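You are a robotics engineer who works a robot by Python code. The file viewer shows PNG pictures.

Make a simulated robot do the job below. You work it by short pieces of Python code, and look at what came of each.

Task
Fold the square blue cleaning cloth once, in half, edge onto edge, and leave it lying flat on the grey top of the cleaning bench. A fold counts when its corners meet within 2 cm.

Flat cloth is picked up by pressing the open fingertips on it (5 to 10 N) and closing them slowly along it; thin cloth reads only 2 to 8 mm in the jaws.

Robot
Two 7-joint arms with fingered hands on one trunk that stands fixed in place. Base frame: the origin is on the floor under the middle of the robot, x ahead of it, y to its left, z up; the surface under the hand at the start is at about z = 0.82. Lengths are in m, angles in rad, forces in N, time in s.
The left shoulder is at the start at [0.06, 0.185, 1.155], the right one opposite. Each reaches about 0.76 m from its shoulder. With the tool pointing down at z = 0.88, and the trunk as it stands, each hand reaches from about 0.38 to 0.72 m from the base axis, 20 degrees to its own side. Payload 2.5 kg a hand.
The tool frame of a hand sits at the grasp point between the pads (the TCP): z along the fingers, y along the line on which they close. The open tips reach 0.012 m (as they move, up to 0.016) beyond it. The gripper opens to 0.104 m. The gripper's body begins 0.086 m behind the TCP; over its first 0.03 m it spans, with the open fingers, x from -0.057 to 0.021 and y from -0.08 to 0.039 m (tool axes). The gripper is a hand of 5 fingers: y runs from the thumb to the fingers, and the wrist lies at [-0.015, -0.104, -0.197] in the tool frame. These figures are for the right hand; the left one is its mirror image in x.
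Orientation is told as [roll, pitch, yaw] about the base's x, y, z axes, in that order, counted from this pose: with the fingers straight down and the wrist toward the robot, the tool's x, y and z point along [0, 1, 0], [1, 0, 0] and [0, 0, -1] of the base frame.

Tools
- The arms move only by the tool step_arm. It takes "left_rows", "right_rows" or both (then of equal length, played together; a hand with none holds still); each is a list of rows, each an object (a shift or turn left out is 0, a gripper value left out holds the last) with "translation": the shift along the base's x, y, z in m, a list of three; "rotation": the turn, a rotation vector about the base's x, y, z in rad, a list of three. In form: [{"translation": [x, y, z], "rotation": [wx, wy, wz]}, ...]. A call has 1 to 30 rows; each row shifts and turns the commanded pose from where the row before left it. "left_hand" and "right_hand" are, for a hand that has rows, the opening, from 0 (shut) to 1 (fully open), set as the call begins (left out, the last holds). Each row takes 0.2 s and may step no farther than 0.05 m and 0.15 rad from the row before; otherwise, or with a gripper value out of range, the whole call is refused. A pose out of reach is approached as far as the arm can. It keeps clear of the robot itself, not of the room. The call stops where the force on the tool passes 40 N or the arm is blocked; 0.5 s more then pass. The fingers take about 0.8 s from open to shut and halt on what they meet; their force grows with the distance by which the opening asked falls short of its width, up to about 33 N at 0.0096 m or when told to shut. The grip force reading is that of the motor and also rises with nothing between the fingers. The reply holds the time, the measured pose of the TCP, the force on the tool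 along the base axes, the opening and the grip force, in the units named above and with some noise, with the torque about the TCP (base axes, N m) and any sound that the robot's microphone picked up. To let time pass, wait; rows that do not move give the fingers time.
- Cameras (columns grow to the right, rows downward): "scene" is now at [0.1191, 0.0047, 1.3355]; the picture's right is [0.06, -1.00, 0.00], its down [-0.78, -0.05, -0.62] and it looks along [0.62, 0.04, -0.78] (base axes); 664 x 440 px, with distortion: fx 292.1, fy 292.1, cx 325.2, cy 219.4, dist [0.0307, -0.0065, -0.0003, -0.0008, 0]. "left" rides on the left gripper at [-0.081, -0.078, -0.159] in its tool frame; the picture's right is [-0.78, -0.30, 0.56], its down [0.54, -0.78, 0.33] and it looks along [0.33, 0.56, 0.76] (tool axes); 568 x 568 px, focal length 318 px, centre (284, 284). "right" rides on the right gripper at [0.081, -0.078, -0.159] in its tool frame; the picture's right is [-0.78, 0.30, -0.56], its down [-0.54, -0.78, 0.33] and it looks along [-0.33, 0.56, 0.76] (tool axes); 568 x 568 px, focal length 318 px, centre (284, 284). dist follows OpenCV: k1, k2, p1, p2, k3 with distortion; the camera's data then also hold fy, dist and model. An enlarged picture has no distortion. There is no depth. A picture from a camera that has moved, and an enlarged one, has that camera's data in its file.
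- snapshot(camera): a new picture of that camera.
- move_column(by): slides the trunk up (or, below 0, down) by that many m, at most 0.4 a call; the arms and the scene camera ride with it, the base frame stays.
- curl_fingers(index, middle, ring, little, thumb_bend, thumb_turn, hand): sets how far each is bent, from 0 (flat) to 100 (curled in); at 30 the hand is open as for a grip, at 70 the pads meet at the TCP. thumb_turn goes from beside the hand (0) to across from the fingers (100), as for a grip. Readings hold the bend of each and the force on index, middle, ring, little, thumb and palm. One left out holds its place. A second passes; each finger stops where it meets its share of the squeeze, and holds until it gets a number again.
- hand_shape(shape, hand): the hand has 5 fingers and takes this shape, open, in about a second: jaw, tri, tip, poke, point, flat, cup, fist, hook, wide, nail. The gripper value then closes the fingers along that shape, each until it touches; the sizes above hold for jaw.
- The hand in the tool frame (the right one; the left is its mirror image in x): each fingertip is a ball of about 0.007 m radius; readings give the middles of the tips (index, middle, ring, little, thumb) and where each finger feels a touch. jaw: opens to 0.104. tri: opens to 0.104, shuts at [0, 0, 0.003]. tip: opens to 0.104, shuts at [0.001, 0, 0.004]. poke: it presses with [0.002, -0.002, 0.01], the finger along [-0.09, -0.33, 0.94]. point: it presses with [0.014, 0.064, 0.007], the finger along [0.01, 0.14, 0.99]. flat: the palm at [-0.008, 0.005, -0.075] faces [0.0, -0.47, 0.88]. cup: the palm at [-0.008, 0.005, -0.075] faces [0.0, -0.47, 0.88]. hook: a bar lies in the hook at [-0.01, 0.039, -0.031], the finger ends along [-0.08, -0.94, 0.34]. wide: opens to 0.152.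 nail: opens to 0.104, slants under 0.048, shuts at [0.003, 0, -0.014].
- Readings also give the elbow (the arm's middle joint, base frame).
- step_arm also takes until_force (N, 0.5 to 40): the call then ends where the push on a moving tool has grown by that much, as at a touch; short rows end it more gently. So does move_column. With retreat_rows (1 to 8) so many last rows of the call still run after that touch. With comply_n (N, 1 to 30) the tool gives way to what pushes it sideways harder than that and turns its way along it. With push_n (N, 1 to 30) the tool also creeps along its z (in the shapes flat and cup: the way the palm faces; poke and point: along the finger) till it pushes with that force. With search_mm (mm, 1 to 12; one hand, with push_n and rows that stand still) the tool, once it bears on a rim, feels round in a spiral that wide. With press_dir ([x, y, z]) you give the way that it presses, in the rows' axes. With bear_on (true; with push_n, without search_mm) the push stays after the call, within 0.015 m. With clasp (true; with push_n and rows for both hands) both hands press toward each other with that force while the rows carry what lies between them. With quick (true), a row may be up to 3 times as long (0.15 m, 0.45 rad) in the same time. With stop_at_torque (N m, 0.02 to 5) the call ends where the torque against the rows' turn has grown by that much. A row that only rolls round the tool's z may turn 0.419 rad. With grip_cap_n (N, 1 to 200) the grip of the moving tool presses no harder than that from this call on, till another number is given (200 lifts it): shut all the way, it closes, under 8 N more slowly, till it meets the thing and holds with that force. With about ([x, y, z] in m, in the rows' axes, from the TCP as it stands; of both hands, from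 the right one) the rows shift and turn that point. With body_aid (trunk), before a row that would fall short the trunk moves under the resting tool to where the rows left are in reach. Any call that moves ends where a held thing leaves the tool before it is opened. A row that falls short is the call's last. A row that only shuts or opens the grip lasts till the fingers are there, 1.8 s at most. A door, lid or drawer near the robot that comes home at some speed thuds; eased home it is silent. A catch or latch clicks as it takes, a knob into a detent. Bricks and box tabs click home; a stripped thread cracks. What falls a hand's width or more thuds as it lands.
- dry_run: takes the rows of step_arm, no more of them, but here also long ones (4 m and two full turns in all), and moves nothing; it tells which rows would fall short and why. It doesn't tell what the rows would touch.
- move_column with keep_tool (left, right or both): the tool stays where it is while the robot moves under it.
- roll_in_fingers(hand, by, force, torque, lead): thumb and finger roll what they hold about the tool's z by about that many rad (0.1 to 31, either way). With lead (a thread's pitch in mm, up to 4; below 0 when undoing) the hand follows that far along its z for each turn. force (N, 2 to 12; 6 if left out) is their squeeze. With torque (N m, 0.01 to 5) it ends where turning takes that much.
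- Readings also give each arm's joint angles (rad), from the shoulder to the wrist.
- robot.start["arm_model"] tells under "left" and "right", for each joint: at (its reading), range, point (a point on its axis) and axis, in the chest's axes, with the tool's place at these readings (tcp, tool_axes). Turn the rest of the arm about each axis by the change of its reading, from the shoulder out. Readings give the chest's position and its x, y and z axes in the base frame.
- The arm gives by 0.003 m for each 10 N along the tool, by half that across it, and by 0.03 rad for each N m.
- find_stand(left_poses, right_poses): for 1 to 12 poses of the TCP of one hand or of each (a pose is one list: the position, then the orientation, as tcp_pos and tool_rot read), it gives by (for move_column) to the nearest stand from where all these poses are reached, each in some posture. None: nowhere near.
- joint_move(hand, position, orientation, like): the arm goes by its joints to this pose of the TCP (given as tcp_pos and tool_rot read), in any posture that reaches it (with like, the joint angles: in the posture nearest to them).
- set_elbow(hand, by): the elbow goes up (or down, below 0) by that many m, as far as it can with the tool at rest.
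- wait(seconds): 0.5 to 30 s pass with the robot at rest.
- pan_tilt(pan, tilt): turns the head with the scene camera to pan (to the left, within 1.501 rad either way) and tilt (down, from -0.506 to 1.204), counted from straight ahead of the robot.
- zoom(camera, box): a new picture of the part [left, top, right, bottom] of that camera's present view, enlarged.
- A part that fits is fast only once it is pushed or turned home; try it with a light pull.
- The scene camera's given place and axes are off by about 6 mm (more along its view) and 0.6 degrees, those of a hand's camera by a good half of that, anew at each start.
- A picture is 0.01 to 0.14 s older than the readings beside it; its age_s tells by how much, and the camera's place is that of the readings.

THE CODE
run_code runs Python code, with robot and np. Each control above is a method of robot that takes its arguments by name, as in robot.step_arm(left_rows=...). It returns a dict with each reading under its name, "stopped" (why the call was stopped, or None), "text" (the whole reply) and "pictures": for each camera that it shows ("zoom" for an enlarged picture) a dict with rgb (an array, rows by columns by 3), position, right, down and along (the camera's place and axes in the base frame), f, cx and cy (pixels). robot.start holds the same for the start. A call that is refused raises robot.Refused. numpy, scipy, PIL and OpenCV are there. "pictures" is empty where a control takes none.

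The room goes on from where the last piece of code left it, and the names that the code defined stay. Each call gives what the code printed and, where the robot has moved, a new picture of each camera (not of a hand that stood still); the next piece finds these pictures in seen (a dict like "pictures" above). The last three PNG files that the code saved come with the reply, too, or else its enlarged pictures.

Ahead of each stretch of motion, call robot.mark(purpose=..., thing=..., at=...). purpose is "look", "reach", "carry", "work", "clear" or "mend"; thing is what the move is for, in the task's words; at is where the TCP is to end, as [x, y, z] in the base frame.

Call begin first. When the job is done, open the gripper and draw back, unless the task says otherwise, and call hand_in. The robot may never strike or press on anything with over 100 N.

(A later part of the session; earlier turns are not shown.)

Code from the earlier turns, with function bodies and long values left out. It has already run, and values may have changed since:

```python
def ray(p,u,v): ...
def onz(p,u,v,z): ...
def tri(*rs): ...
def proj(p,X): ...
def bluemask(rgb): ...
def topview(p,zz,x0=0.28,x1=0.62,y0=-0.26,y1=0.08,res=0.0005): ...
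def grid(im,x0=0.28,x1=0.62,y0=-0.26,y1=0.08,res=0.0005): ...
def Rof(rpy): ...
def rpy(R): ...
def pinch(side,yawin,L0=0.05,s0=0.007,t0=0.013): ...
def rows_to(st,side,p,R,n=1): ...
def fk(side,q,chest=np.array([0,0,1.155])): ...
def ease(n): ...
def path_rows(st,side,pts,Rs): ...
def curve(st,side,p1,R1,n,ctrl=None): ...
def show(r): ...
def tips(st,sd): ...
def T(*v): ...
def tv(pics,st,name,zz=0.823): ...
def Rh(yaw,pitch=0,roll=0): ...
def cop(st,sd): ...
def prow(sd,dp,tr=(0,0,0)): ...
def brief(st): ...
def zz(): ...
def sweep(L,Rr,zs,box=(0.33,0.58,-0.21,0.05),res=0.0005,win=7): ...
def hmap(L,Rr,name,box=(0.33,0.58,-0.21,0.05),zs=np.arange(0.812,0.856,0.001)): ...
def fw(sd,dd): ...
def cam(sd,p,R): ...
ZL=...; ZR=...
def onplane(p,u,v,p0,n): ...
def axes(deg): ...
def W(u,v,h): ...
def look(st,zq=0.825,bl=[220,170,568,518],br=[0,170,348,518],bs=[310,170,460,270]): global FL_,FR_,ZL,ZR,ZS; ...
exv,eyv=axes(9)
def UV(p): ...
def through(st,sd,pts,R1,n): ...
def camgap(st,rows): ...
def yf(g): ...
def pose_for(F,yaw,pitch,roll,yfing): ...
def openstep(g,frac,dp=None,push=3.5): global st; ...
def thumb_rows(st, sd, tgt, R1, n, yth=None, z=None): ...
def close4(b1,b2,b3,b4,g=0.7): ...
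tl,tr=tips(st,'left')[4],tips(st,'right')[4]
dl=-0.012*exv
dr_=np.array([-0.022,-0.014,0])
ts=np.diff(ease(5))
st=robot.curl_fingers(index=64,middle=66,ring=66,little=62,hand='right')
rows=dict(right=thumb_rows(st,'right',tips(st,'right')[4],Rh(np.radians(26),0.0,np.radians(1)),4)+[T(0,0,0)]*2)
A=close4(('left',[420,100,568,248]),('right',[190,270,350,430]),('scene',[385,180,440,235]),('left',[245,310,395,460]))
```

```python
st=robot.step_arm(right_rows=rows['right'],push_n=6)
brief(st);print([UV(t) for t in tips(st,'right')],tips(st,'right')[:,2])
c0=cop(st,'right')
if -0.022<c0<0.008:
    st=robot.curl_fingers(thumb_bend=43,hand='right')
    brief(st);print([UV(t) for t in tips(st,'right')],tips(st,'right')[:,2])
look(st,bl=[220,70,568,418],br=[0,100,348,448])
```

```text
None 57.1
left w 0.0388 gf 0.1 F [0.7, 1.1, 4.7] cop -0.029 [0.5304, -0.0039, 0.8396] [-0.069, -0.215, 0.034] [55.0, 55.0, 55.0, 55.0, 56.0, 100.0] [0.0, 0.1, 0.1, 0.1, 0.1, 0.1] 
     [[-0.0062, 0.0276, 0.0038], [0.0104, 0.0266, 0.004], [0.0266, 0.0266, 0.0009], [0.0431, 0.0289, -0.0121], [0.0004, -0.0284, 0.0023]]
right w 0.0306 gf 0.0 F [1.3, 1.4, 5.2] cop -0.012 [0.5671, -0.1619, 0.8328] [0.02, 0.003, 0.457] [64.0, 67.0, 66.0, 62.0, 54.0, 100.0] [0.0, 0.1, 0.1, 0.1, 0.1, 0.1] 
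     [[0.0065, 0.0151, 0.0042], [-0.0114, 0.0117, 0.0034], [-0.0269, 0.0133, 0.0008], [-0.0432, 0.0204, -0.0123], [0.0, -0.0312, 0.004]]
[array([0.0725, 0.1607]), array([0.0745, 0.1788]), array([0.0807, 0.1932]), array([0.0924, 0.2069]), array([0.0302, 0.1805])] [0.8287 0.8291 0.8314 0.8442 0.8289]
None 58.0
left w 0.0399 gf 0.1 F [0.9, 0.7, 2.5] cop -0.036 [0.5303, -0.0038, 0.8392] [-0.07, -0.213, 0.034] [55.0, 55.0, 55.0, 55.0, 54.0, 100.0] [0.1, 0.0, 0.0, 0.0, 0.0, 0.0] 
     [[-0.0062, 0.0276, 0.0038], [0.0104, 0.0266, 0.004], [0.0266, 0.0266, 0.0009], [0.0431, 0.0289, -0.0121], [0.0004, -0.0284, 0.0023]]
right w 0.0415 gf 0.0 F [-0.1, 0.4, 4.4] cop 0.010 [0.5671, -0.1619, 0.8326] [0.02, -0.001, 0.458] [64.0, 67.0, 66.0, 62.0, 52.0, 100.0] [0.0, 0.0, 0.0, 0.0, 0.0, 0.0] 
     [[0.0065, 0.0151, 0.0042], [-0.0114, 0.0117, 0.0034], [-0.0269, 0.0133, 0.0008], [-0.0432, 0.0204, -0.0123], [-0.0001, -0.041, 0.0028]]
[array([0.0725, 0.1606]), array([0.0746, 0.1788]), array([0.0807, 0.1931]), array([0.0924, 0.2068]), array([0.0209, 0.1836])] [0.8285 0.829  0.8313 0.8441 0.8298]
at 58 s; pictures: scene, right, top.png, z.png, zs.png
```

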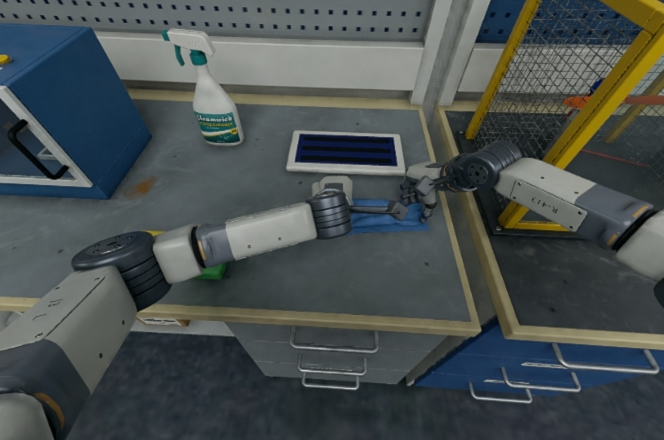

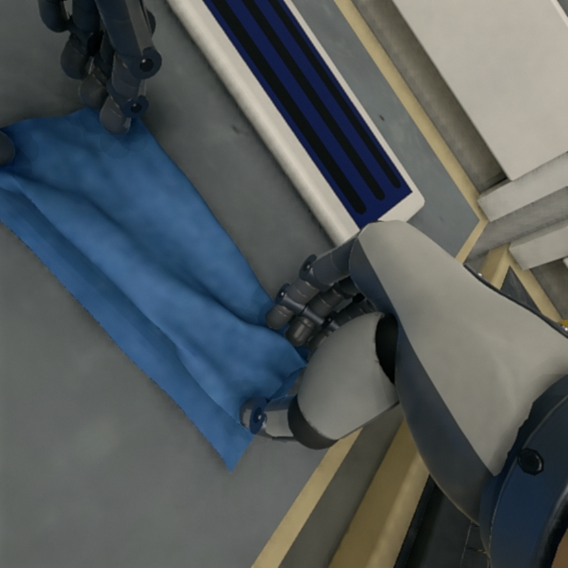

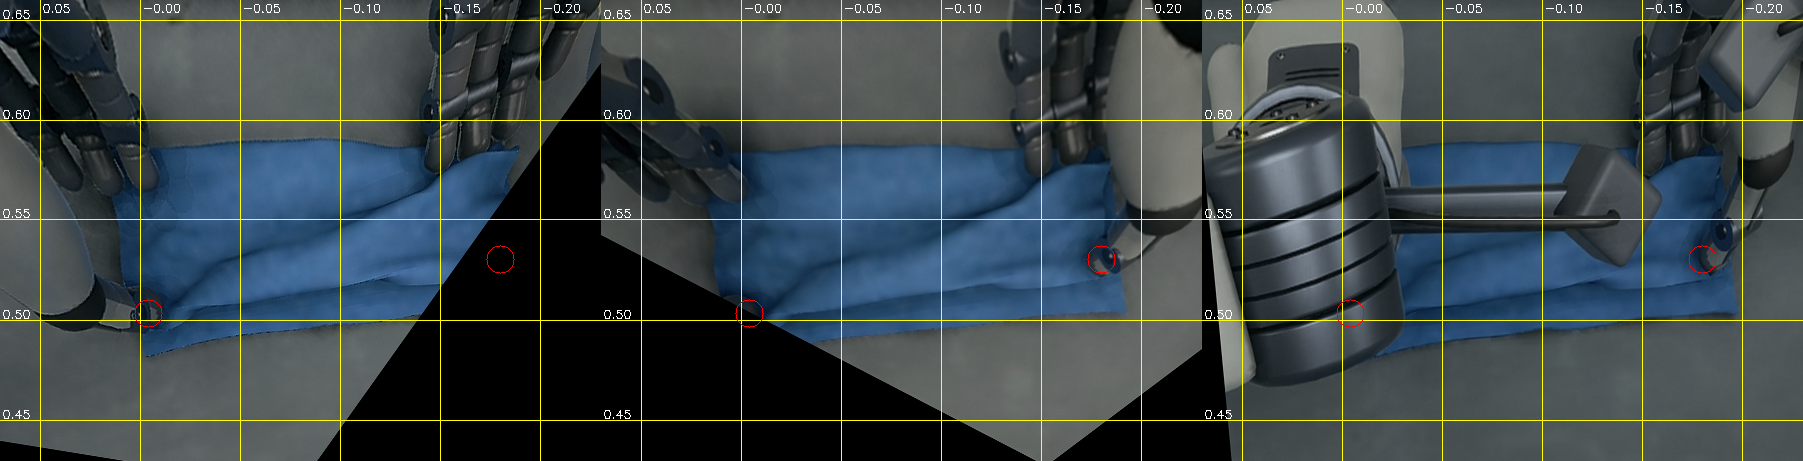

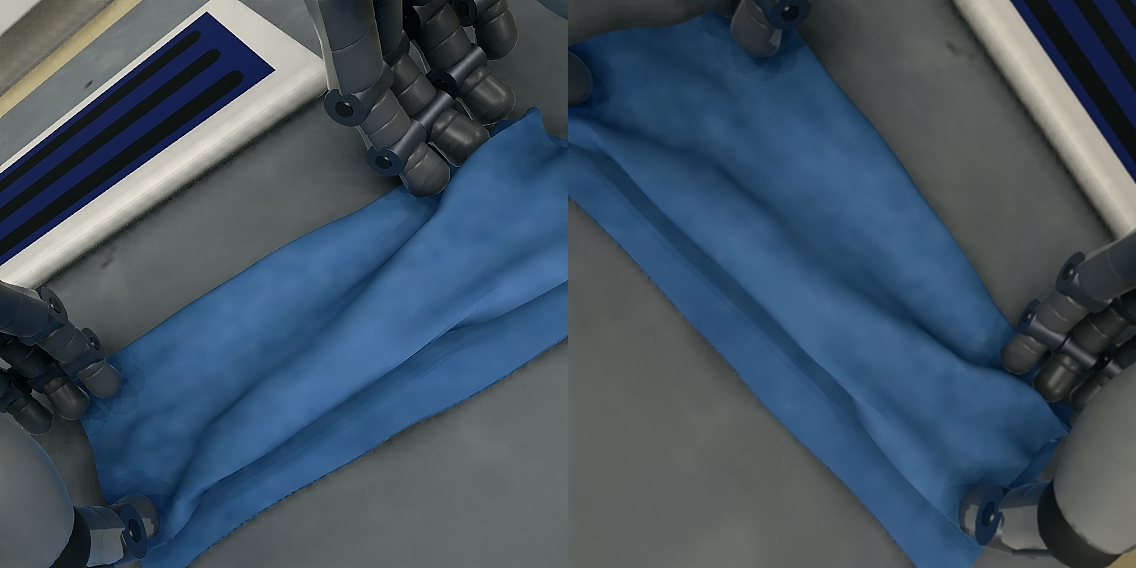

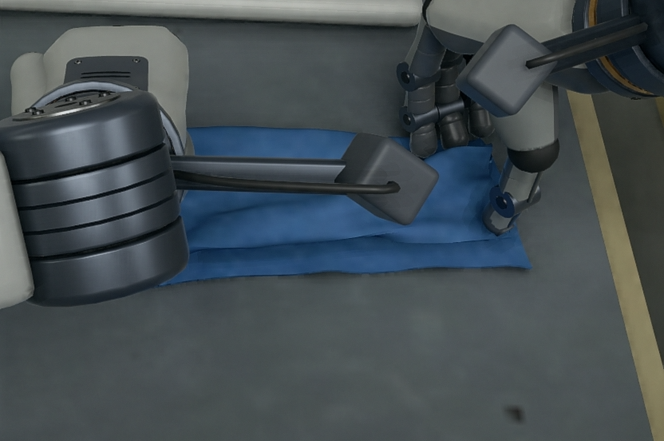

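```python
st=robot.curl_fingers(thumb_bend=35,hand='right')
brief(st);print([UV(t) for t in tips(st,'right')],tips(st,'right')[:,2])
look(st,bl=[220,70,568,418],br=[0,100,348,448])
A=close4(('left',[420,100,568,248]),('right',[170,300,350,480]),('scene',[385,185,440,240]),('left',[245,310,395,460]))
```

```text
None 59.3
left w 0.0391 gf 0.0 F [0.8, 0.8, 4.9] cop -0.020 [0.5301, -0.0039, 0.8393] [-0.07, -0.213, 0.034] [55.0, 55.0, 55.0, 55.0, 55.0, 100.0] [0.1, 0.1, 0.1, 0.0, 0.0, 0.0] 
     [[-0.0062, 0.0276, 0.0038], [0.0104, 0.0266, 0.004], [0.0266, 0.0266, 0.0009], [0.0431, 0.0289, -0.0121], [0.0004, -0.0284, 0.0023]]
right w 0.0478 gf 0.1 F [0.3, 0.3, 4.2] cop 0.011 [0.567, -0.1619, 0.8327] [0.02, 0.001, 0.456] [64.0, 67.0, 66.0, 62.0, 36.0, 100.0] [0.1, 0.1, 0.0, 0.0, 0.1, 0.0] 
     [[0.0065, 0.0151, 0.0042], [-0.0114, 0.0117, 0.0034], [-0.0269, 0.0133, 0.0008], [-0.0432, 0.0204, -0.0123], [-0.0033, -0.0481, 0.0035]]
[array([0.0724, 0.1606]), array([0.0744, 0.1788]), array([0.0806, 0.1932]), array([0.0922, 0.2069]), array([0.0149, 0.1886])] [0.8286 0.8291 0.8313 0.8441 0.8292]
at 59 s; pictures: scene, right, top.png, zs.png, z.png
```

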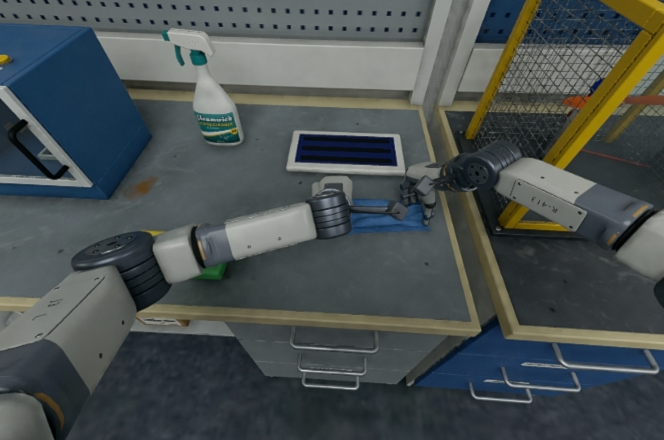

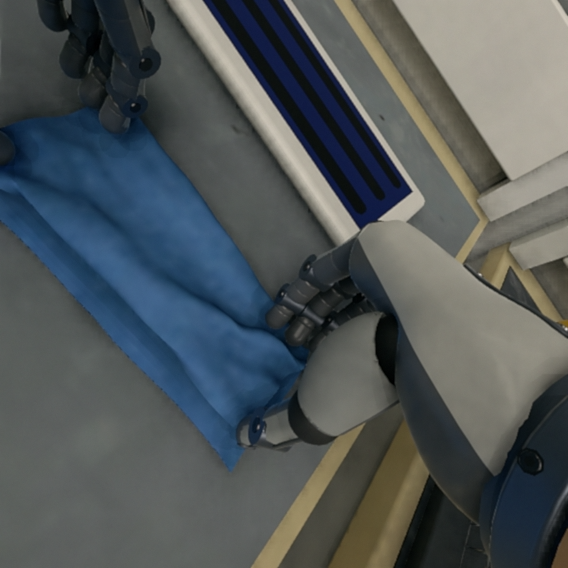

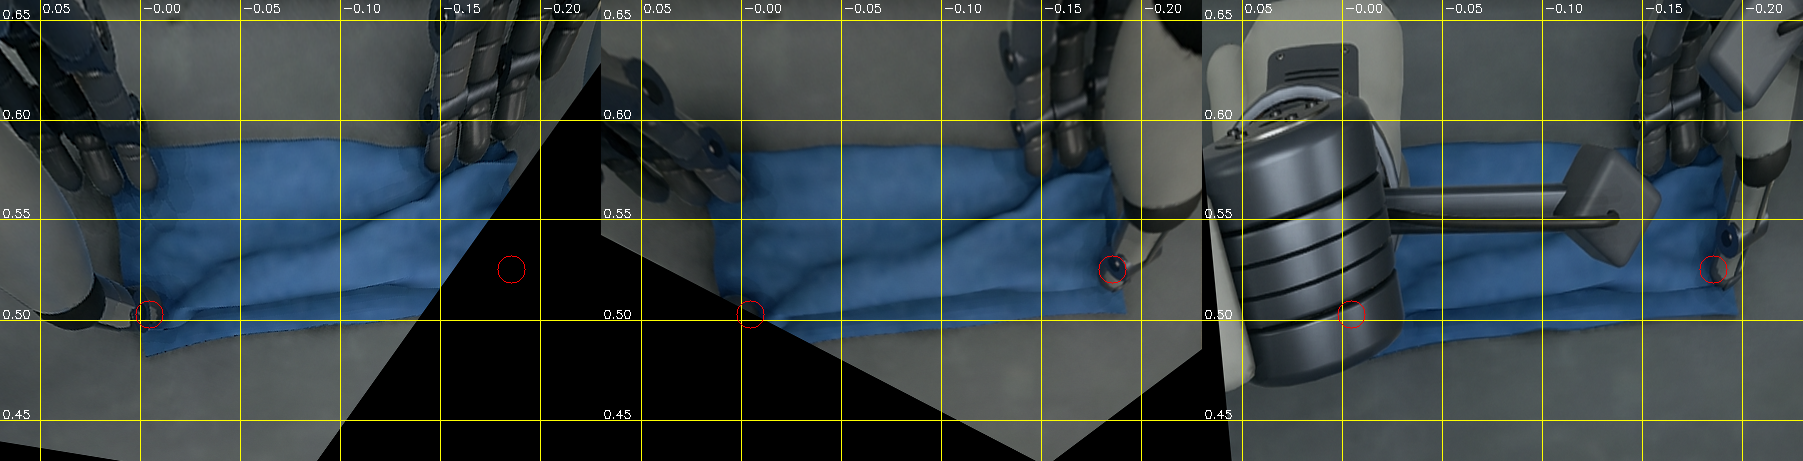

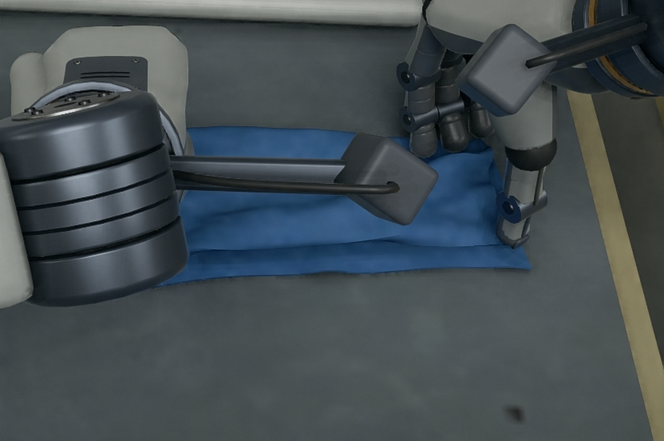

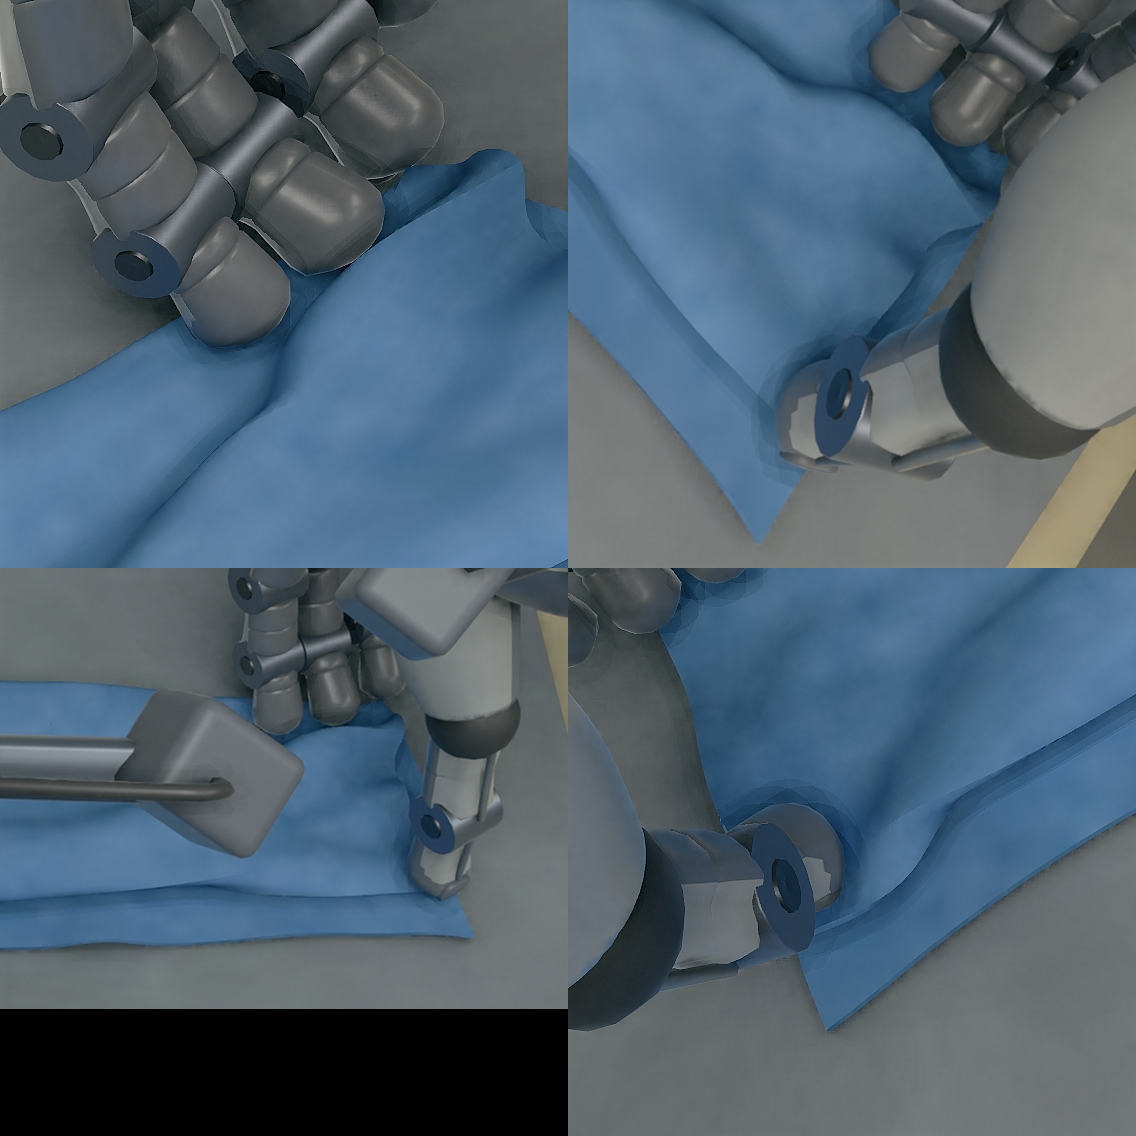

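```python
print('crest',tri(ray(A[0],522,163),ray(A[1],425,205)),tri(ray(A[0],522,163),ray(A[2],405,160)))
print('ruck kink',tri(ray(A[0],275,400),ray(A[1],225,85)))
print('edge kink',tri(ray(ZL,445,330),ray(ZR,290,410)))
B=close4(('left',[490,105,568,183]),('right',[255,330,325,400]),('scene',[410,192,440,222]),('right',[60,90,160,190]),g=0.6)
H,Q=hmap(FL_,FR_,'h.png',box=(0.46,0.62,-0.22,0.04))
```

```text
crest (array([ 0.5696, -0.1808,  0.8347]), [0.0009931470358309654, 0.0009931470358310018]) (array([ 0.585 , -0.1931,  0.8173]), [0.0005681121625562349, 0.0005681121625563174])
ruck kink (array([ 0.5491, -0.1374,  0.838 ]), [0.0006203919041510174, 0.0006203919041509154])
edge kink (array([ 0.5238, -0.1248,  0.8153]), [0.004820453797162291, 0.004820453797162248])
at 59 s; pictures: z.png, h.png
```

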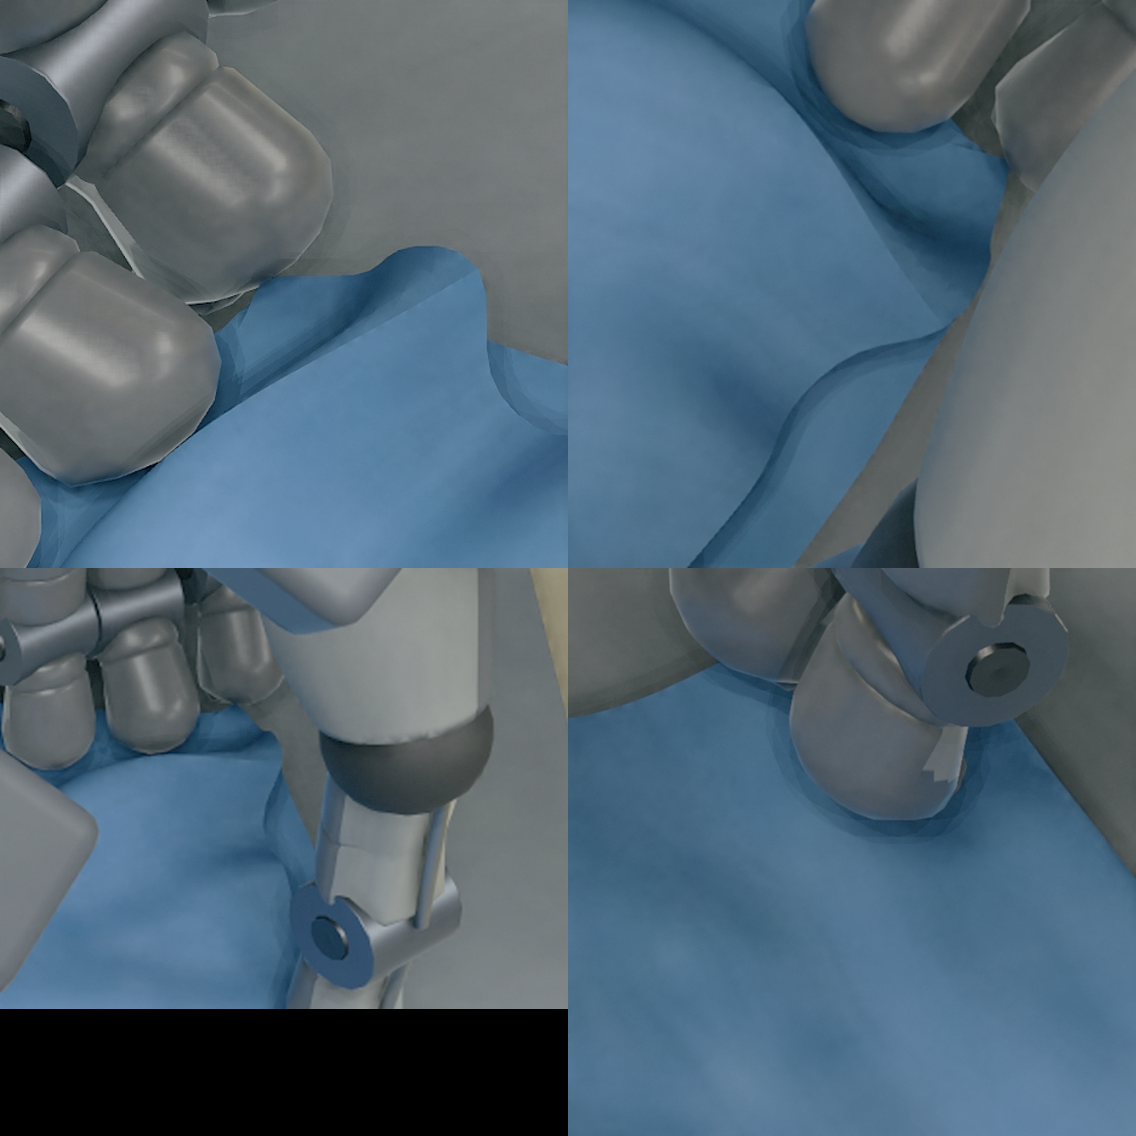

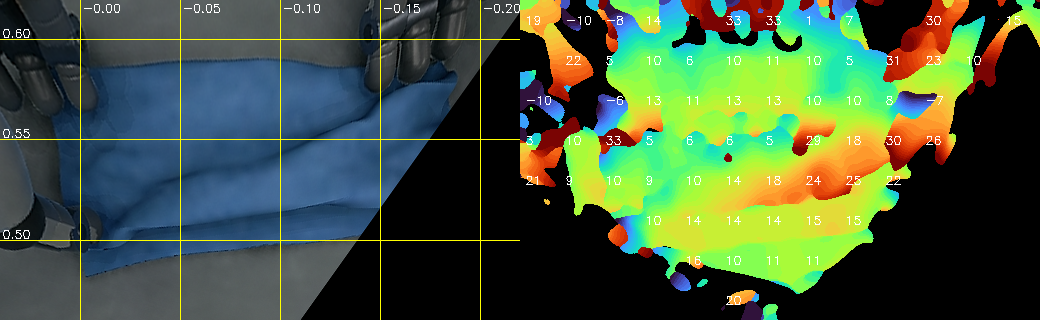

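```python
robot.mark(purpose='work',thing='smooth the hump of the blue cleaning cloth toward the fold',at=[0.567,-0.162,0.833])
st=robot.curl_fingers(index=53,middle=56,ring=55,little=55,hand='right')
brief(st);print([UV(t) for t in tips(st,'right')],tips(st,'right')[:,2])
look(st,bl=[220,70,568,418],br=[0,100,348,448])
```

```text
None 60.7
left w 0.0398 gf 0.0 F [1.3, 0.5, 3.7] cop -0.031 [0.53, -0.0034, 0.8391] [-0.07, -0.214, 0.037] [55.0, 55.0, 55.0, 55.0, 54.0, 100.0] [0.1, 0.0, 0.0, 0.1, 0.0, 0.0] 
     [[-0.0062, 0.0276, 0.0038], [0.0104, 0.0266, 0.004], [0.0266, 0.0266, 0.0009], [0.0431, 0.0289, -0.0121], [0.0004, -0.0284, 0.0023]]
right w 0.0569 gf 0.0 F [-1.6, -1.1, 4.3] cop 0.015 [0.5658, -0.1625, 0.8334] [0.02, 0.001, 0.454] [61.0, 61.0, 57.0, 55.0, 35.0, 100.0] [0.0, 0.0, 0.0, 0.0, 0.1, 0.1] 
     [[0.0059, 0.0198, 0.0031], [-0.0107, 0.0191, 0.0022], [-0.0275, 0.0251, -0.0005], [-0.0418, 0.0287, -0.0122], [-0.0036, -0.0522, 0.0037]]
[array([0.0758, 0.1603]), array([0.08  , 0.1764]), array([0.0907, 0.1907]), array([0.0984, 0.2036]), array([0.0098, 0.1904])] [0.8304 0.831  0.8333 0.8447 0.8297]
at 61 s; pictures: scene, right, top.png, z.png, zs.png
```

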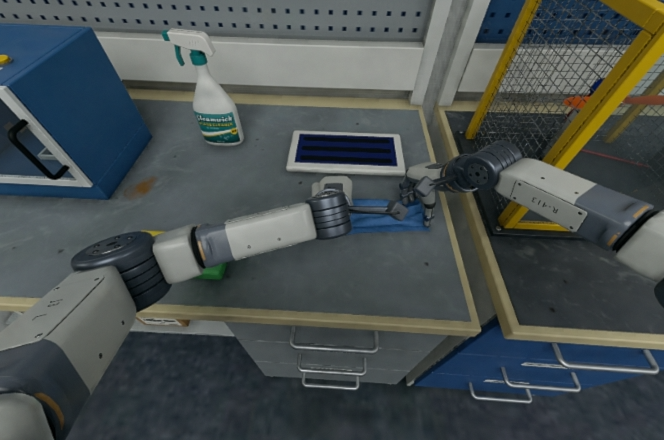

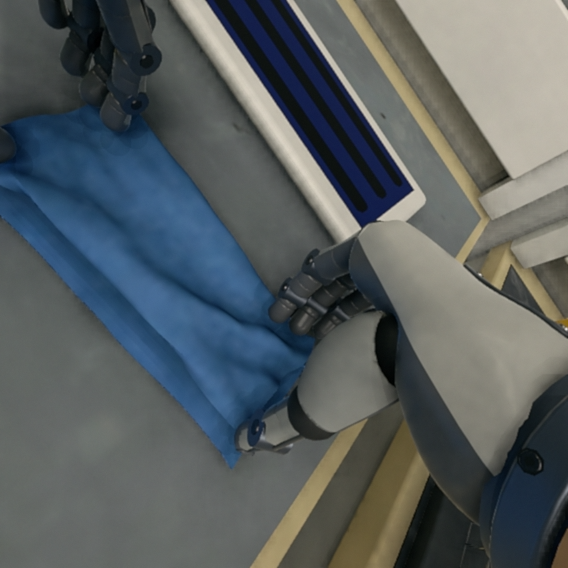

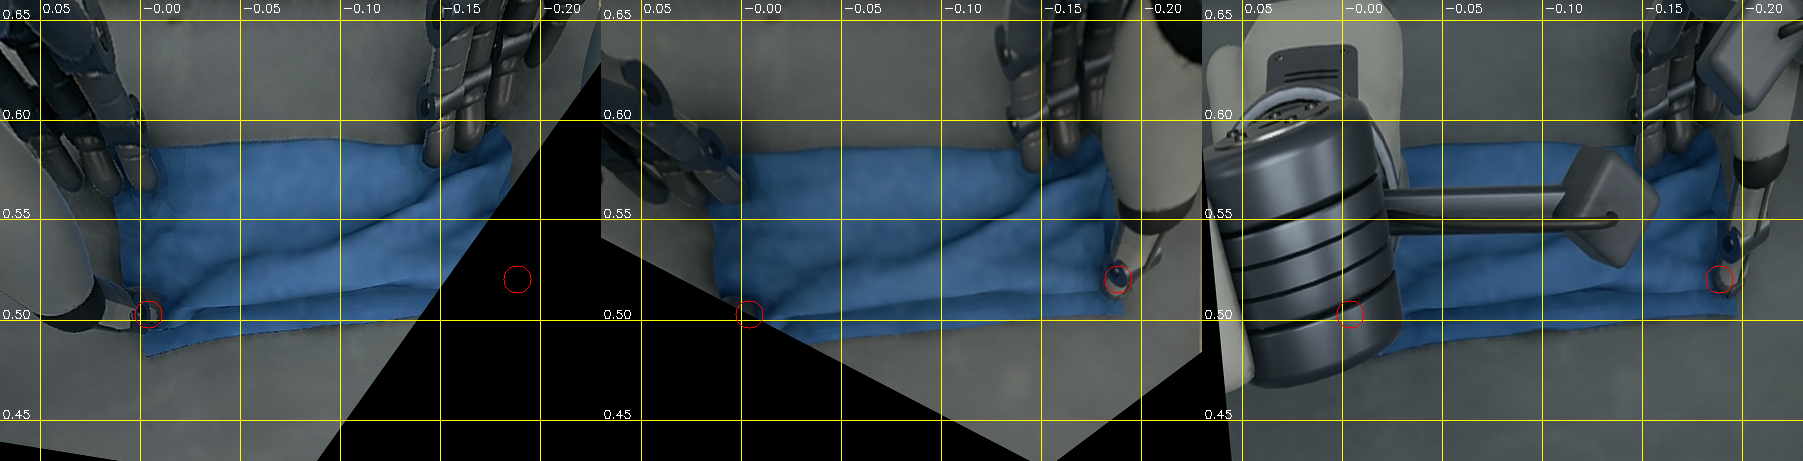

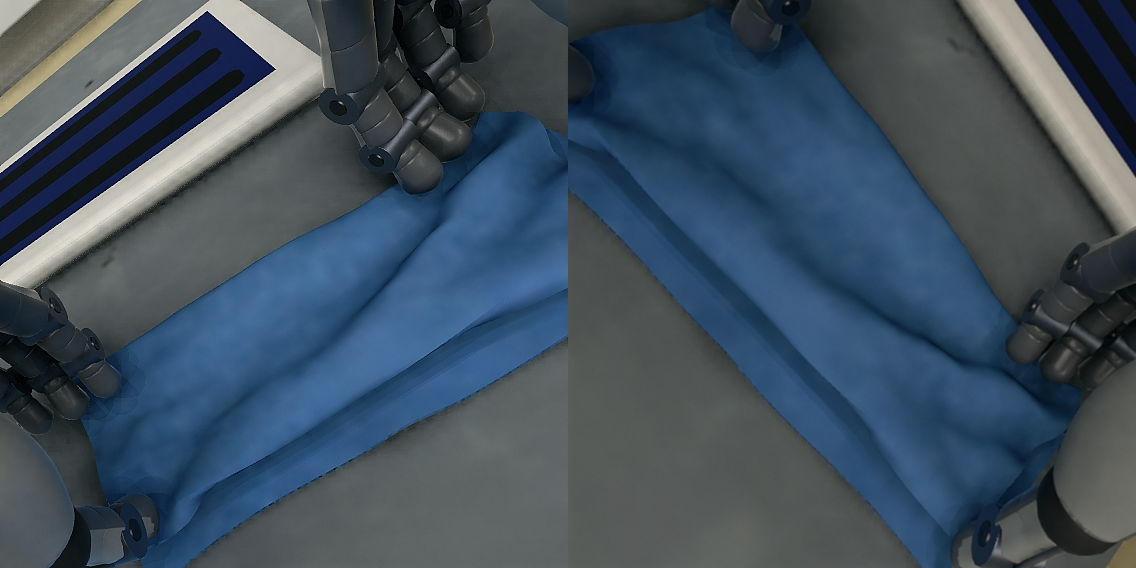

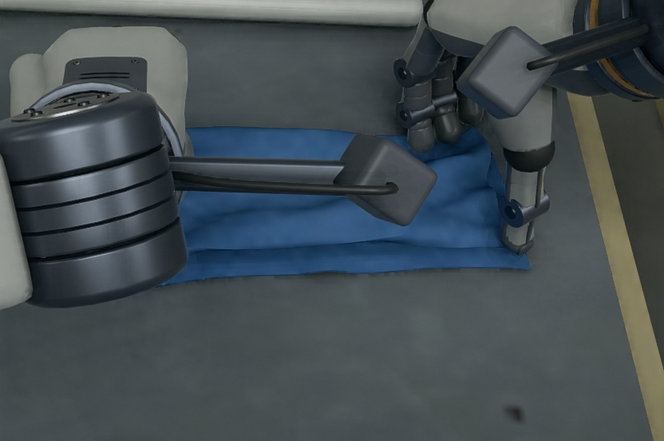

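```python
p=np.array(st['right_tcp_pos']);tg=np.array([0.5515,-0.170,0.836])
rows=dict(right=through(st,'right',[p+[0,0,0.010],np.r_[(p[:2]+tg[:2])/2,0.847],np.r_[tg[:2],0.844],tg],Rh(np.radians(26),-0.005,0.02),6))
robot.mark(purpose='work',thing='smooth the top half of the blue cleaning cloth out to its corners',at=[0.5515,-0.170,0.833])
st=robot.step_arm(right_rows=rows['right'][:2])
st=robot.step_arm(right_rows=rows['right'][2:],right_hand=0.43)
st=robot.step_arm(right_rows=[T(0,0,-0.001)]+[T(0,0,0)]*2,push_n=3)
brief(st);print(tips(st,'right'))
A=close4(('left',[420,100,568,248]),('right',[170,270,350,450]),('scene',[385,185,440,240]),('left',[245,310,395,460]))
```

```text
None 64.4
left w 0.0394 gf 0.0 F [-0.3, -0.1, 0.7] cop -0.008 [0.531, -0.0046, 0.8392] [-0.07, -0.216, 0.034] [55.0, 55.0, 55.0, 55.0, 55.0, 100.0] [0.0, 0.0, 0.0, 0.0, 0.0, 0.0] 
     [[-0.0062, 0.0276, 0.0038], [0.0104, 0.0266, 0.004], [0.0266, 0.0266, 0.0009], [0.0431, 0.0289, -0.0121], [-0.0003, -0.0285, 0.0037]]
right w 0.035 gf 0.8 F [2.8, 1.2, 4.1] cop 0.023 [0.5529, -0.1683, 0.8333] [0.019, -0.008, 0.456] [56.0, 57.0, 62.0, 62.0, 56.0, 100.0] [0.1, 0.0, 0.0, 0.1, 0.0, 0.0] 
     [[0.0067, 0.0241, 0.0033], [-0.0108, 0.0242, 0.0037], [-0.0271, 0.0178, -0.0006], [-0.0427, 0.0208, -0.0116], [0.0006, -0.0272, 0.0035]]
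[[ 0.5716 -0.1516  0.8303]
 [ 0.5794 -0.1673  0.8296]
 [ 0.5808 -0.1848  0.8335]
 [ 0.5904 -0.1977  0.8443]
 [ 0.5282 -0.1797  0.8296]]
at 64 s; pictures: scene, right, z.png
```

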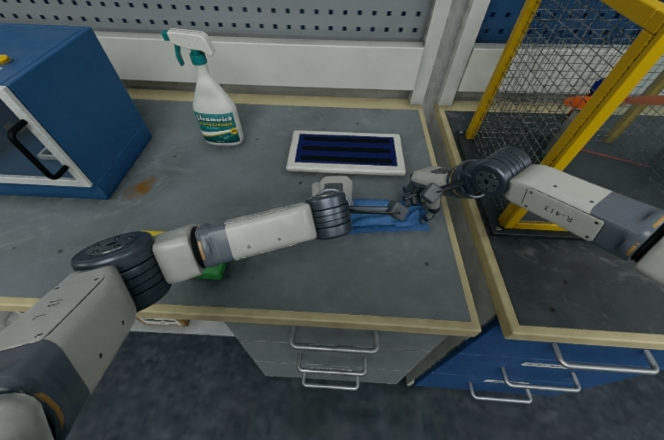

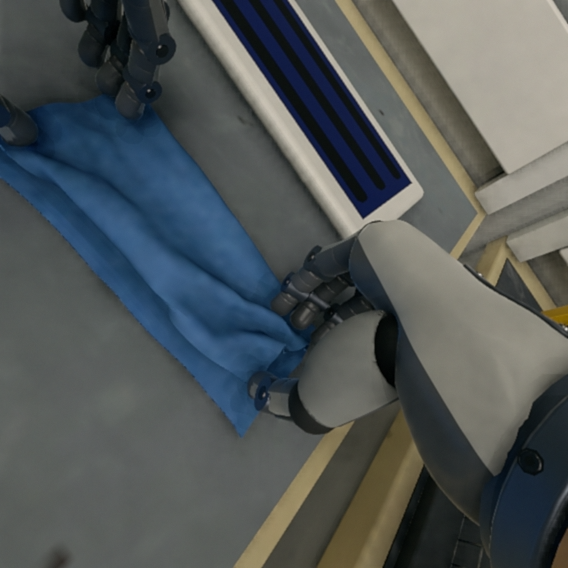

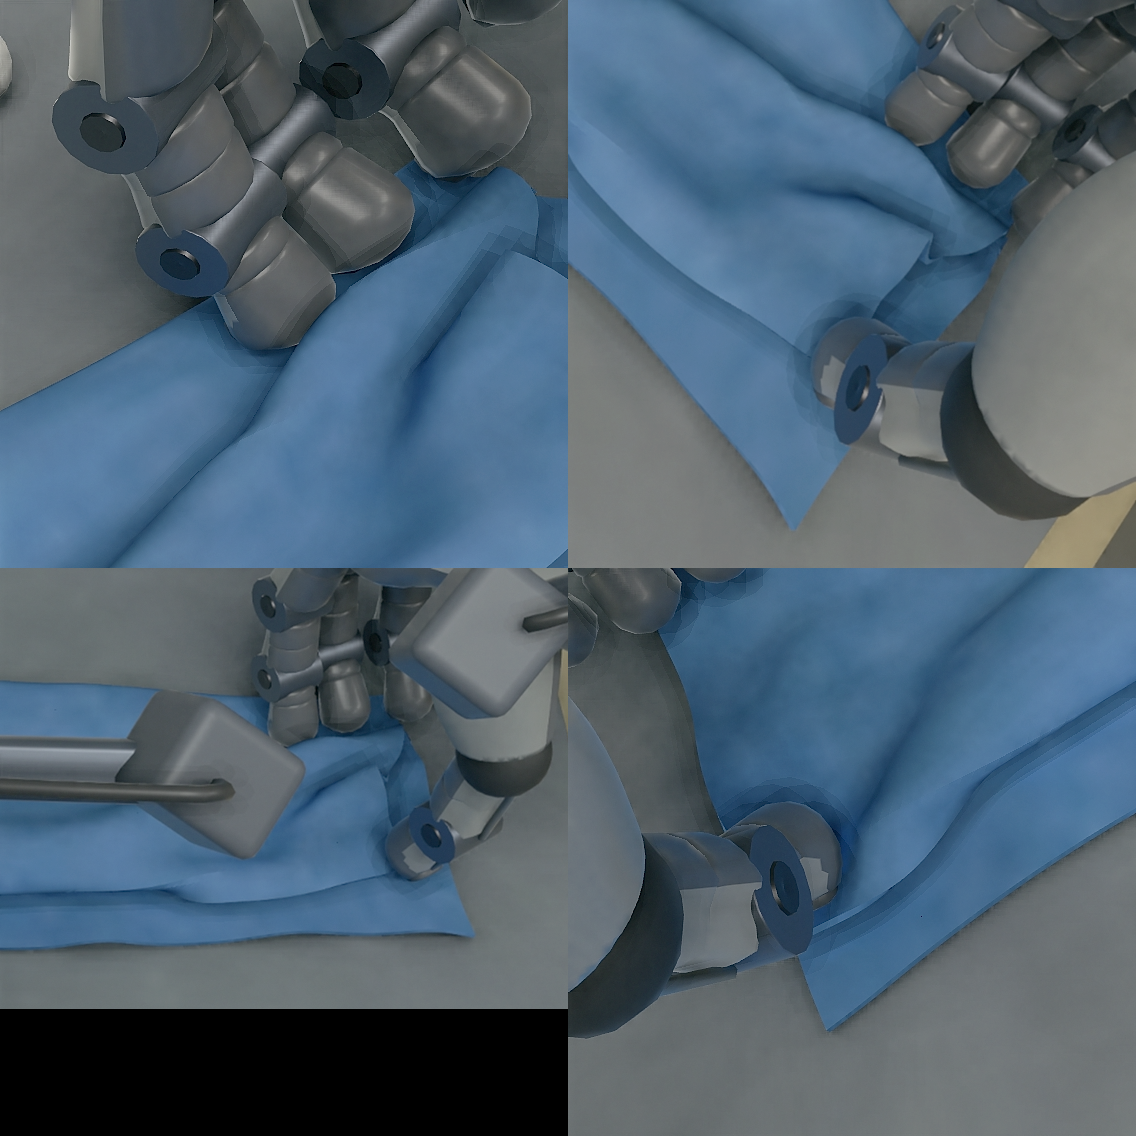

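```python
robot.mark(purpose='work',thing='smooth the top half of the blue cleaning cloth out to its corners',at=[0.557,-0.166,0.833])
st=robot.step_arm(right_rows=[T(0,0,0.005),T(0.002,0.001,0.005)])
st=robot.curl_fingers(index=58,middle=59,ring=55,little=50,thumb_bend=57,hand='right')
print(st['right_fingertips'],tips(st,'right'))
A=close4(('left',[420,100,568,248]),('right',[170,270,350,450]),('scene',[385,185,440,240]),('left',[245,310,395,460]))
for k in range(3):
    print([proj(A[k],np.r_[t[:2],0.826]).round() for t in tips(st,'right')[[0,1,2,4]]])
```

```text
[[0.0054, 0.0239, 0.0051], [-0.0116, 0.0226, 0.0039], [-0.0271, 0.0269, -0.0005], [-0.0418, 0.0362, -0.012], [0.0006, -0.026, 0.0036]] [[ 0.5721 -0.1533  0.8332]
 [ 0.5785 -0.1692  0.834 ]
 [ 0.5892 -0.1813  0.838 ]
 [ 0.6041 -0.1906  0.8492]
 [ 0.5295 -0.1796  0.8345]]
[array([306., 323.]), array([387., 242.]), array([422., 164.]), array([752., 365.])]
[array([334., 135.]), array([395., 179.]), array([454., 196.]), array([272., 368.])]
[array([279., 165.]), array([332., 151.]), array([369., 126.]), array([393., 286.])]
at 66 s; pictures: scene, right, z.png
```

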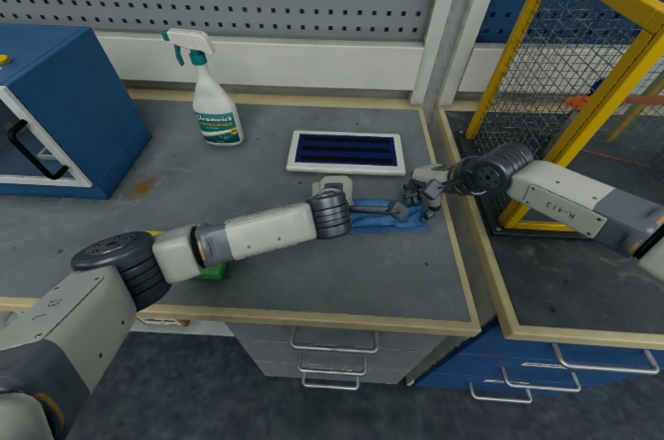

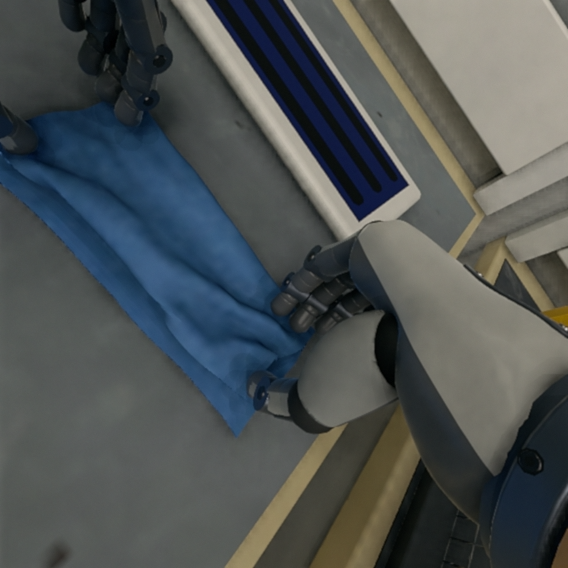

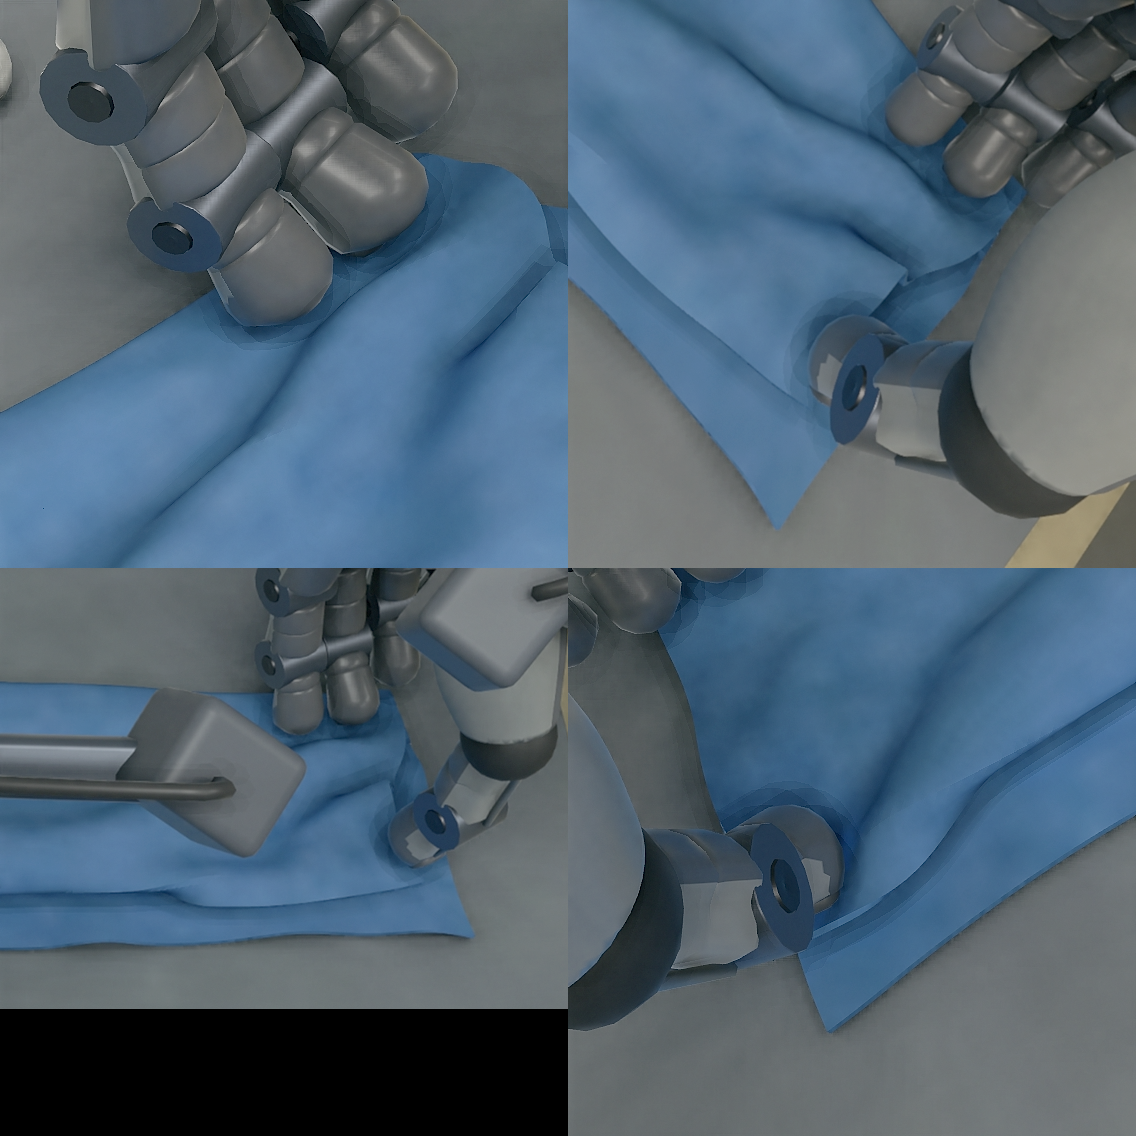

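```python
print(onz(A[2],420,314,0.826))
st=robot.step_arm(right_rows=[dict(translation=[0.003,0.002,-0.001],rotation=[0.008,-0.016,0]),T(0,0,-0.003),T(0,0,0),T(0,0,0)],push_n=3)
brief(st);print(tips(st,'right'))
ts=np.diff(ease(4))
robot.mark(purpose='work',thing='draw the top corners of the blue cleaning cloth onto the lower ones',at=[0.553,-0.169,0.833])
st=robot.step_arm(left_rows=[T(np.array([-0.012,-0.001,0])*t) for t in ts],right_rows=[T(np.array([-0.003,-0.001,0])*t) for t in ts],right_hand=0.70,push_n=3)
brief(st);print(tips(st,'right'),tips(st,'left')[4])
look(st,bl=[220,70,568,418],br=[0,100,348,448])
```

```text
[ 0.5203 -0.1857  0.826 ]
None 67.4
left w 0.0385 gf 0.1 F [-0.2, 0.4, 0.4] cop -0.071 [0.5309, -0.0047, 0.8397] [-0.07, -0.216, 0.034] [55.0, 55.0, 55.0, 55.0, 56.0, 100.0] [0.0, 0.0, 0.1, 0.0, 0.1, 0.0] 
     [[-0.0062, 0.0276, 0.0038], [0.0104, 0.0266, 0.004], [0.0266, 0.0266, 0.0009], [0.0431, 0.0289, -0.0121], [-0.0003, -0.0285, 0.0037]]
right w 0.0362 gf 0.0 F [0.2, 0.5, 3.9] cop -0.017 [0.5562, -0.1677, 0.8333] [0.025, -0.02, 0.454] [57.0, 59.0, 55.0, 50.0, 55.0, 100.0] [0.0, 0.1, 0.1, 0.0, 0.0, 0.1] 
     [[0.0054, 0.0239, 0.0051], [-0.011, 0.0211, 0.0038], [-0.0271, 0.0269, -0.0005], [-0.0418, 0.0362, -0.012], [0.0009, -0.0273, 0.0037]]
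[[ 0.5753 -0.1522  0.8288]
 [ 0.58   -0.1682  0.8296]
 [ 0.5923 -0.1803  0.8337]
 [ 0.607  -0.1897  0.845 ]
 [ 0.5313 -0.1787  0.8291]]
None 68.7
left w 0.0396 gf 0.0 F [1.0, -1.2, 3.6] cop -0.014 [0.5197, -0.0068, 0.8387] [-0.072, -0.218, 0.037] [55.0, 55.0, 55.0, 55.0, 54.0, 100.0] [0.0, 0.0, 0.0, 0.0, 0.0, 0.1] 
     [[-0.0062, 0.0276, 0.0038], [0.0104, 0.0266, 0.004], [0.0266, 0.0266, 0.0009], [0.0431, 0.0289, -0.0121], [-0.0004, -0.0257, 0.002]]
right w 0.0689 gf 4.1 F [-3.2, -1.7, 4.2] cop -0.053 [0.5523, -0.1684, 0.8312] [0.025, -0.014, 0.454] [47.0, 43.0, 47.0, 48.0, 42.0, 99.0] [0.0, 0.1, 0.0, 0.0, 0.0, 0.0] 
     [[0.0058, 0.0366, 0.0042], [-0.0115, 0.043, 0.0041], [-0.027, 0.0387, 0.0001], [-0.0428, 0.0361, -0.011], [0.0005, -0.0453, 0.003]]
[[ 0.5827 -0.147   0.8277]
 [ 0.596  -0.1598  0.8274]
 [ 0.5989 -0.1757  0.831 ]
 [ 0.6035 -0.1913  0.8416]
 [ 0.5114 -0.1877  0.8276]] [ 0.4951 -0.0083  0.8312]
at 69 s; pictures: scene, right, left, top.png, z.png, zs.png
```

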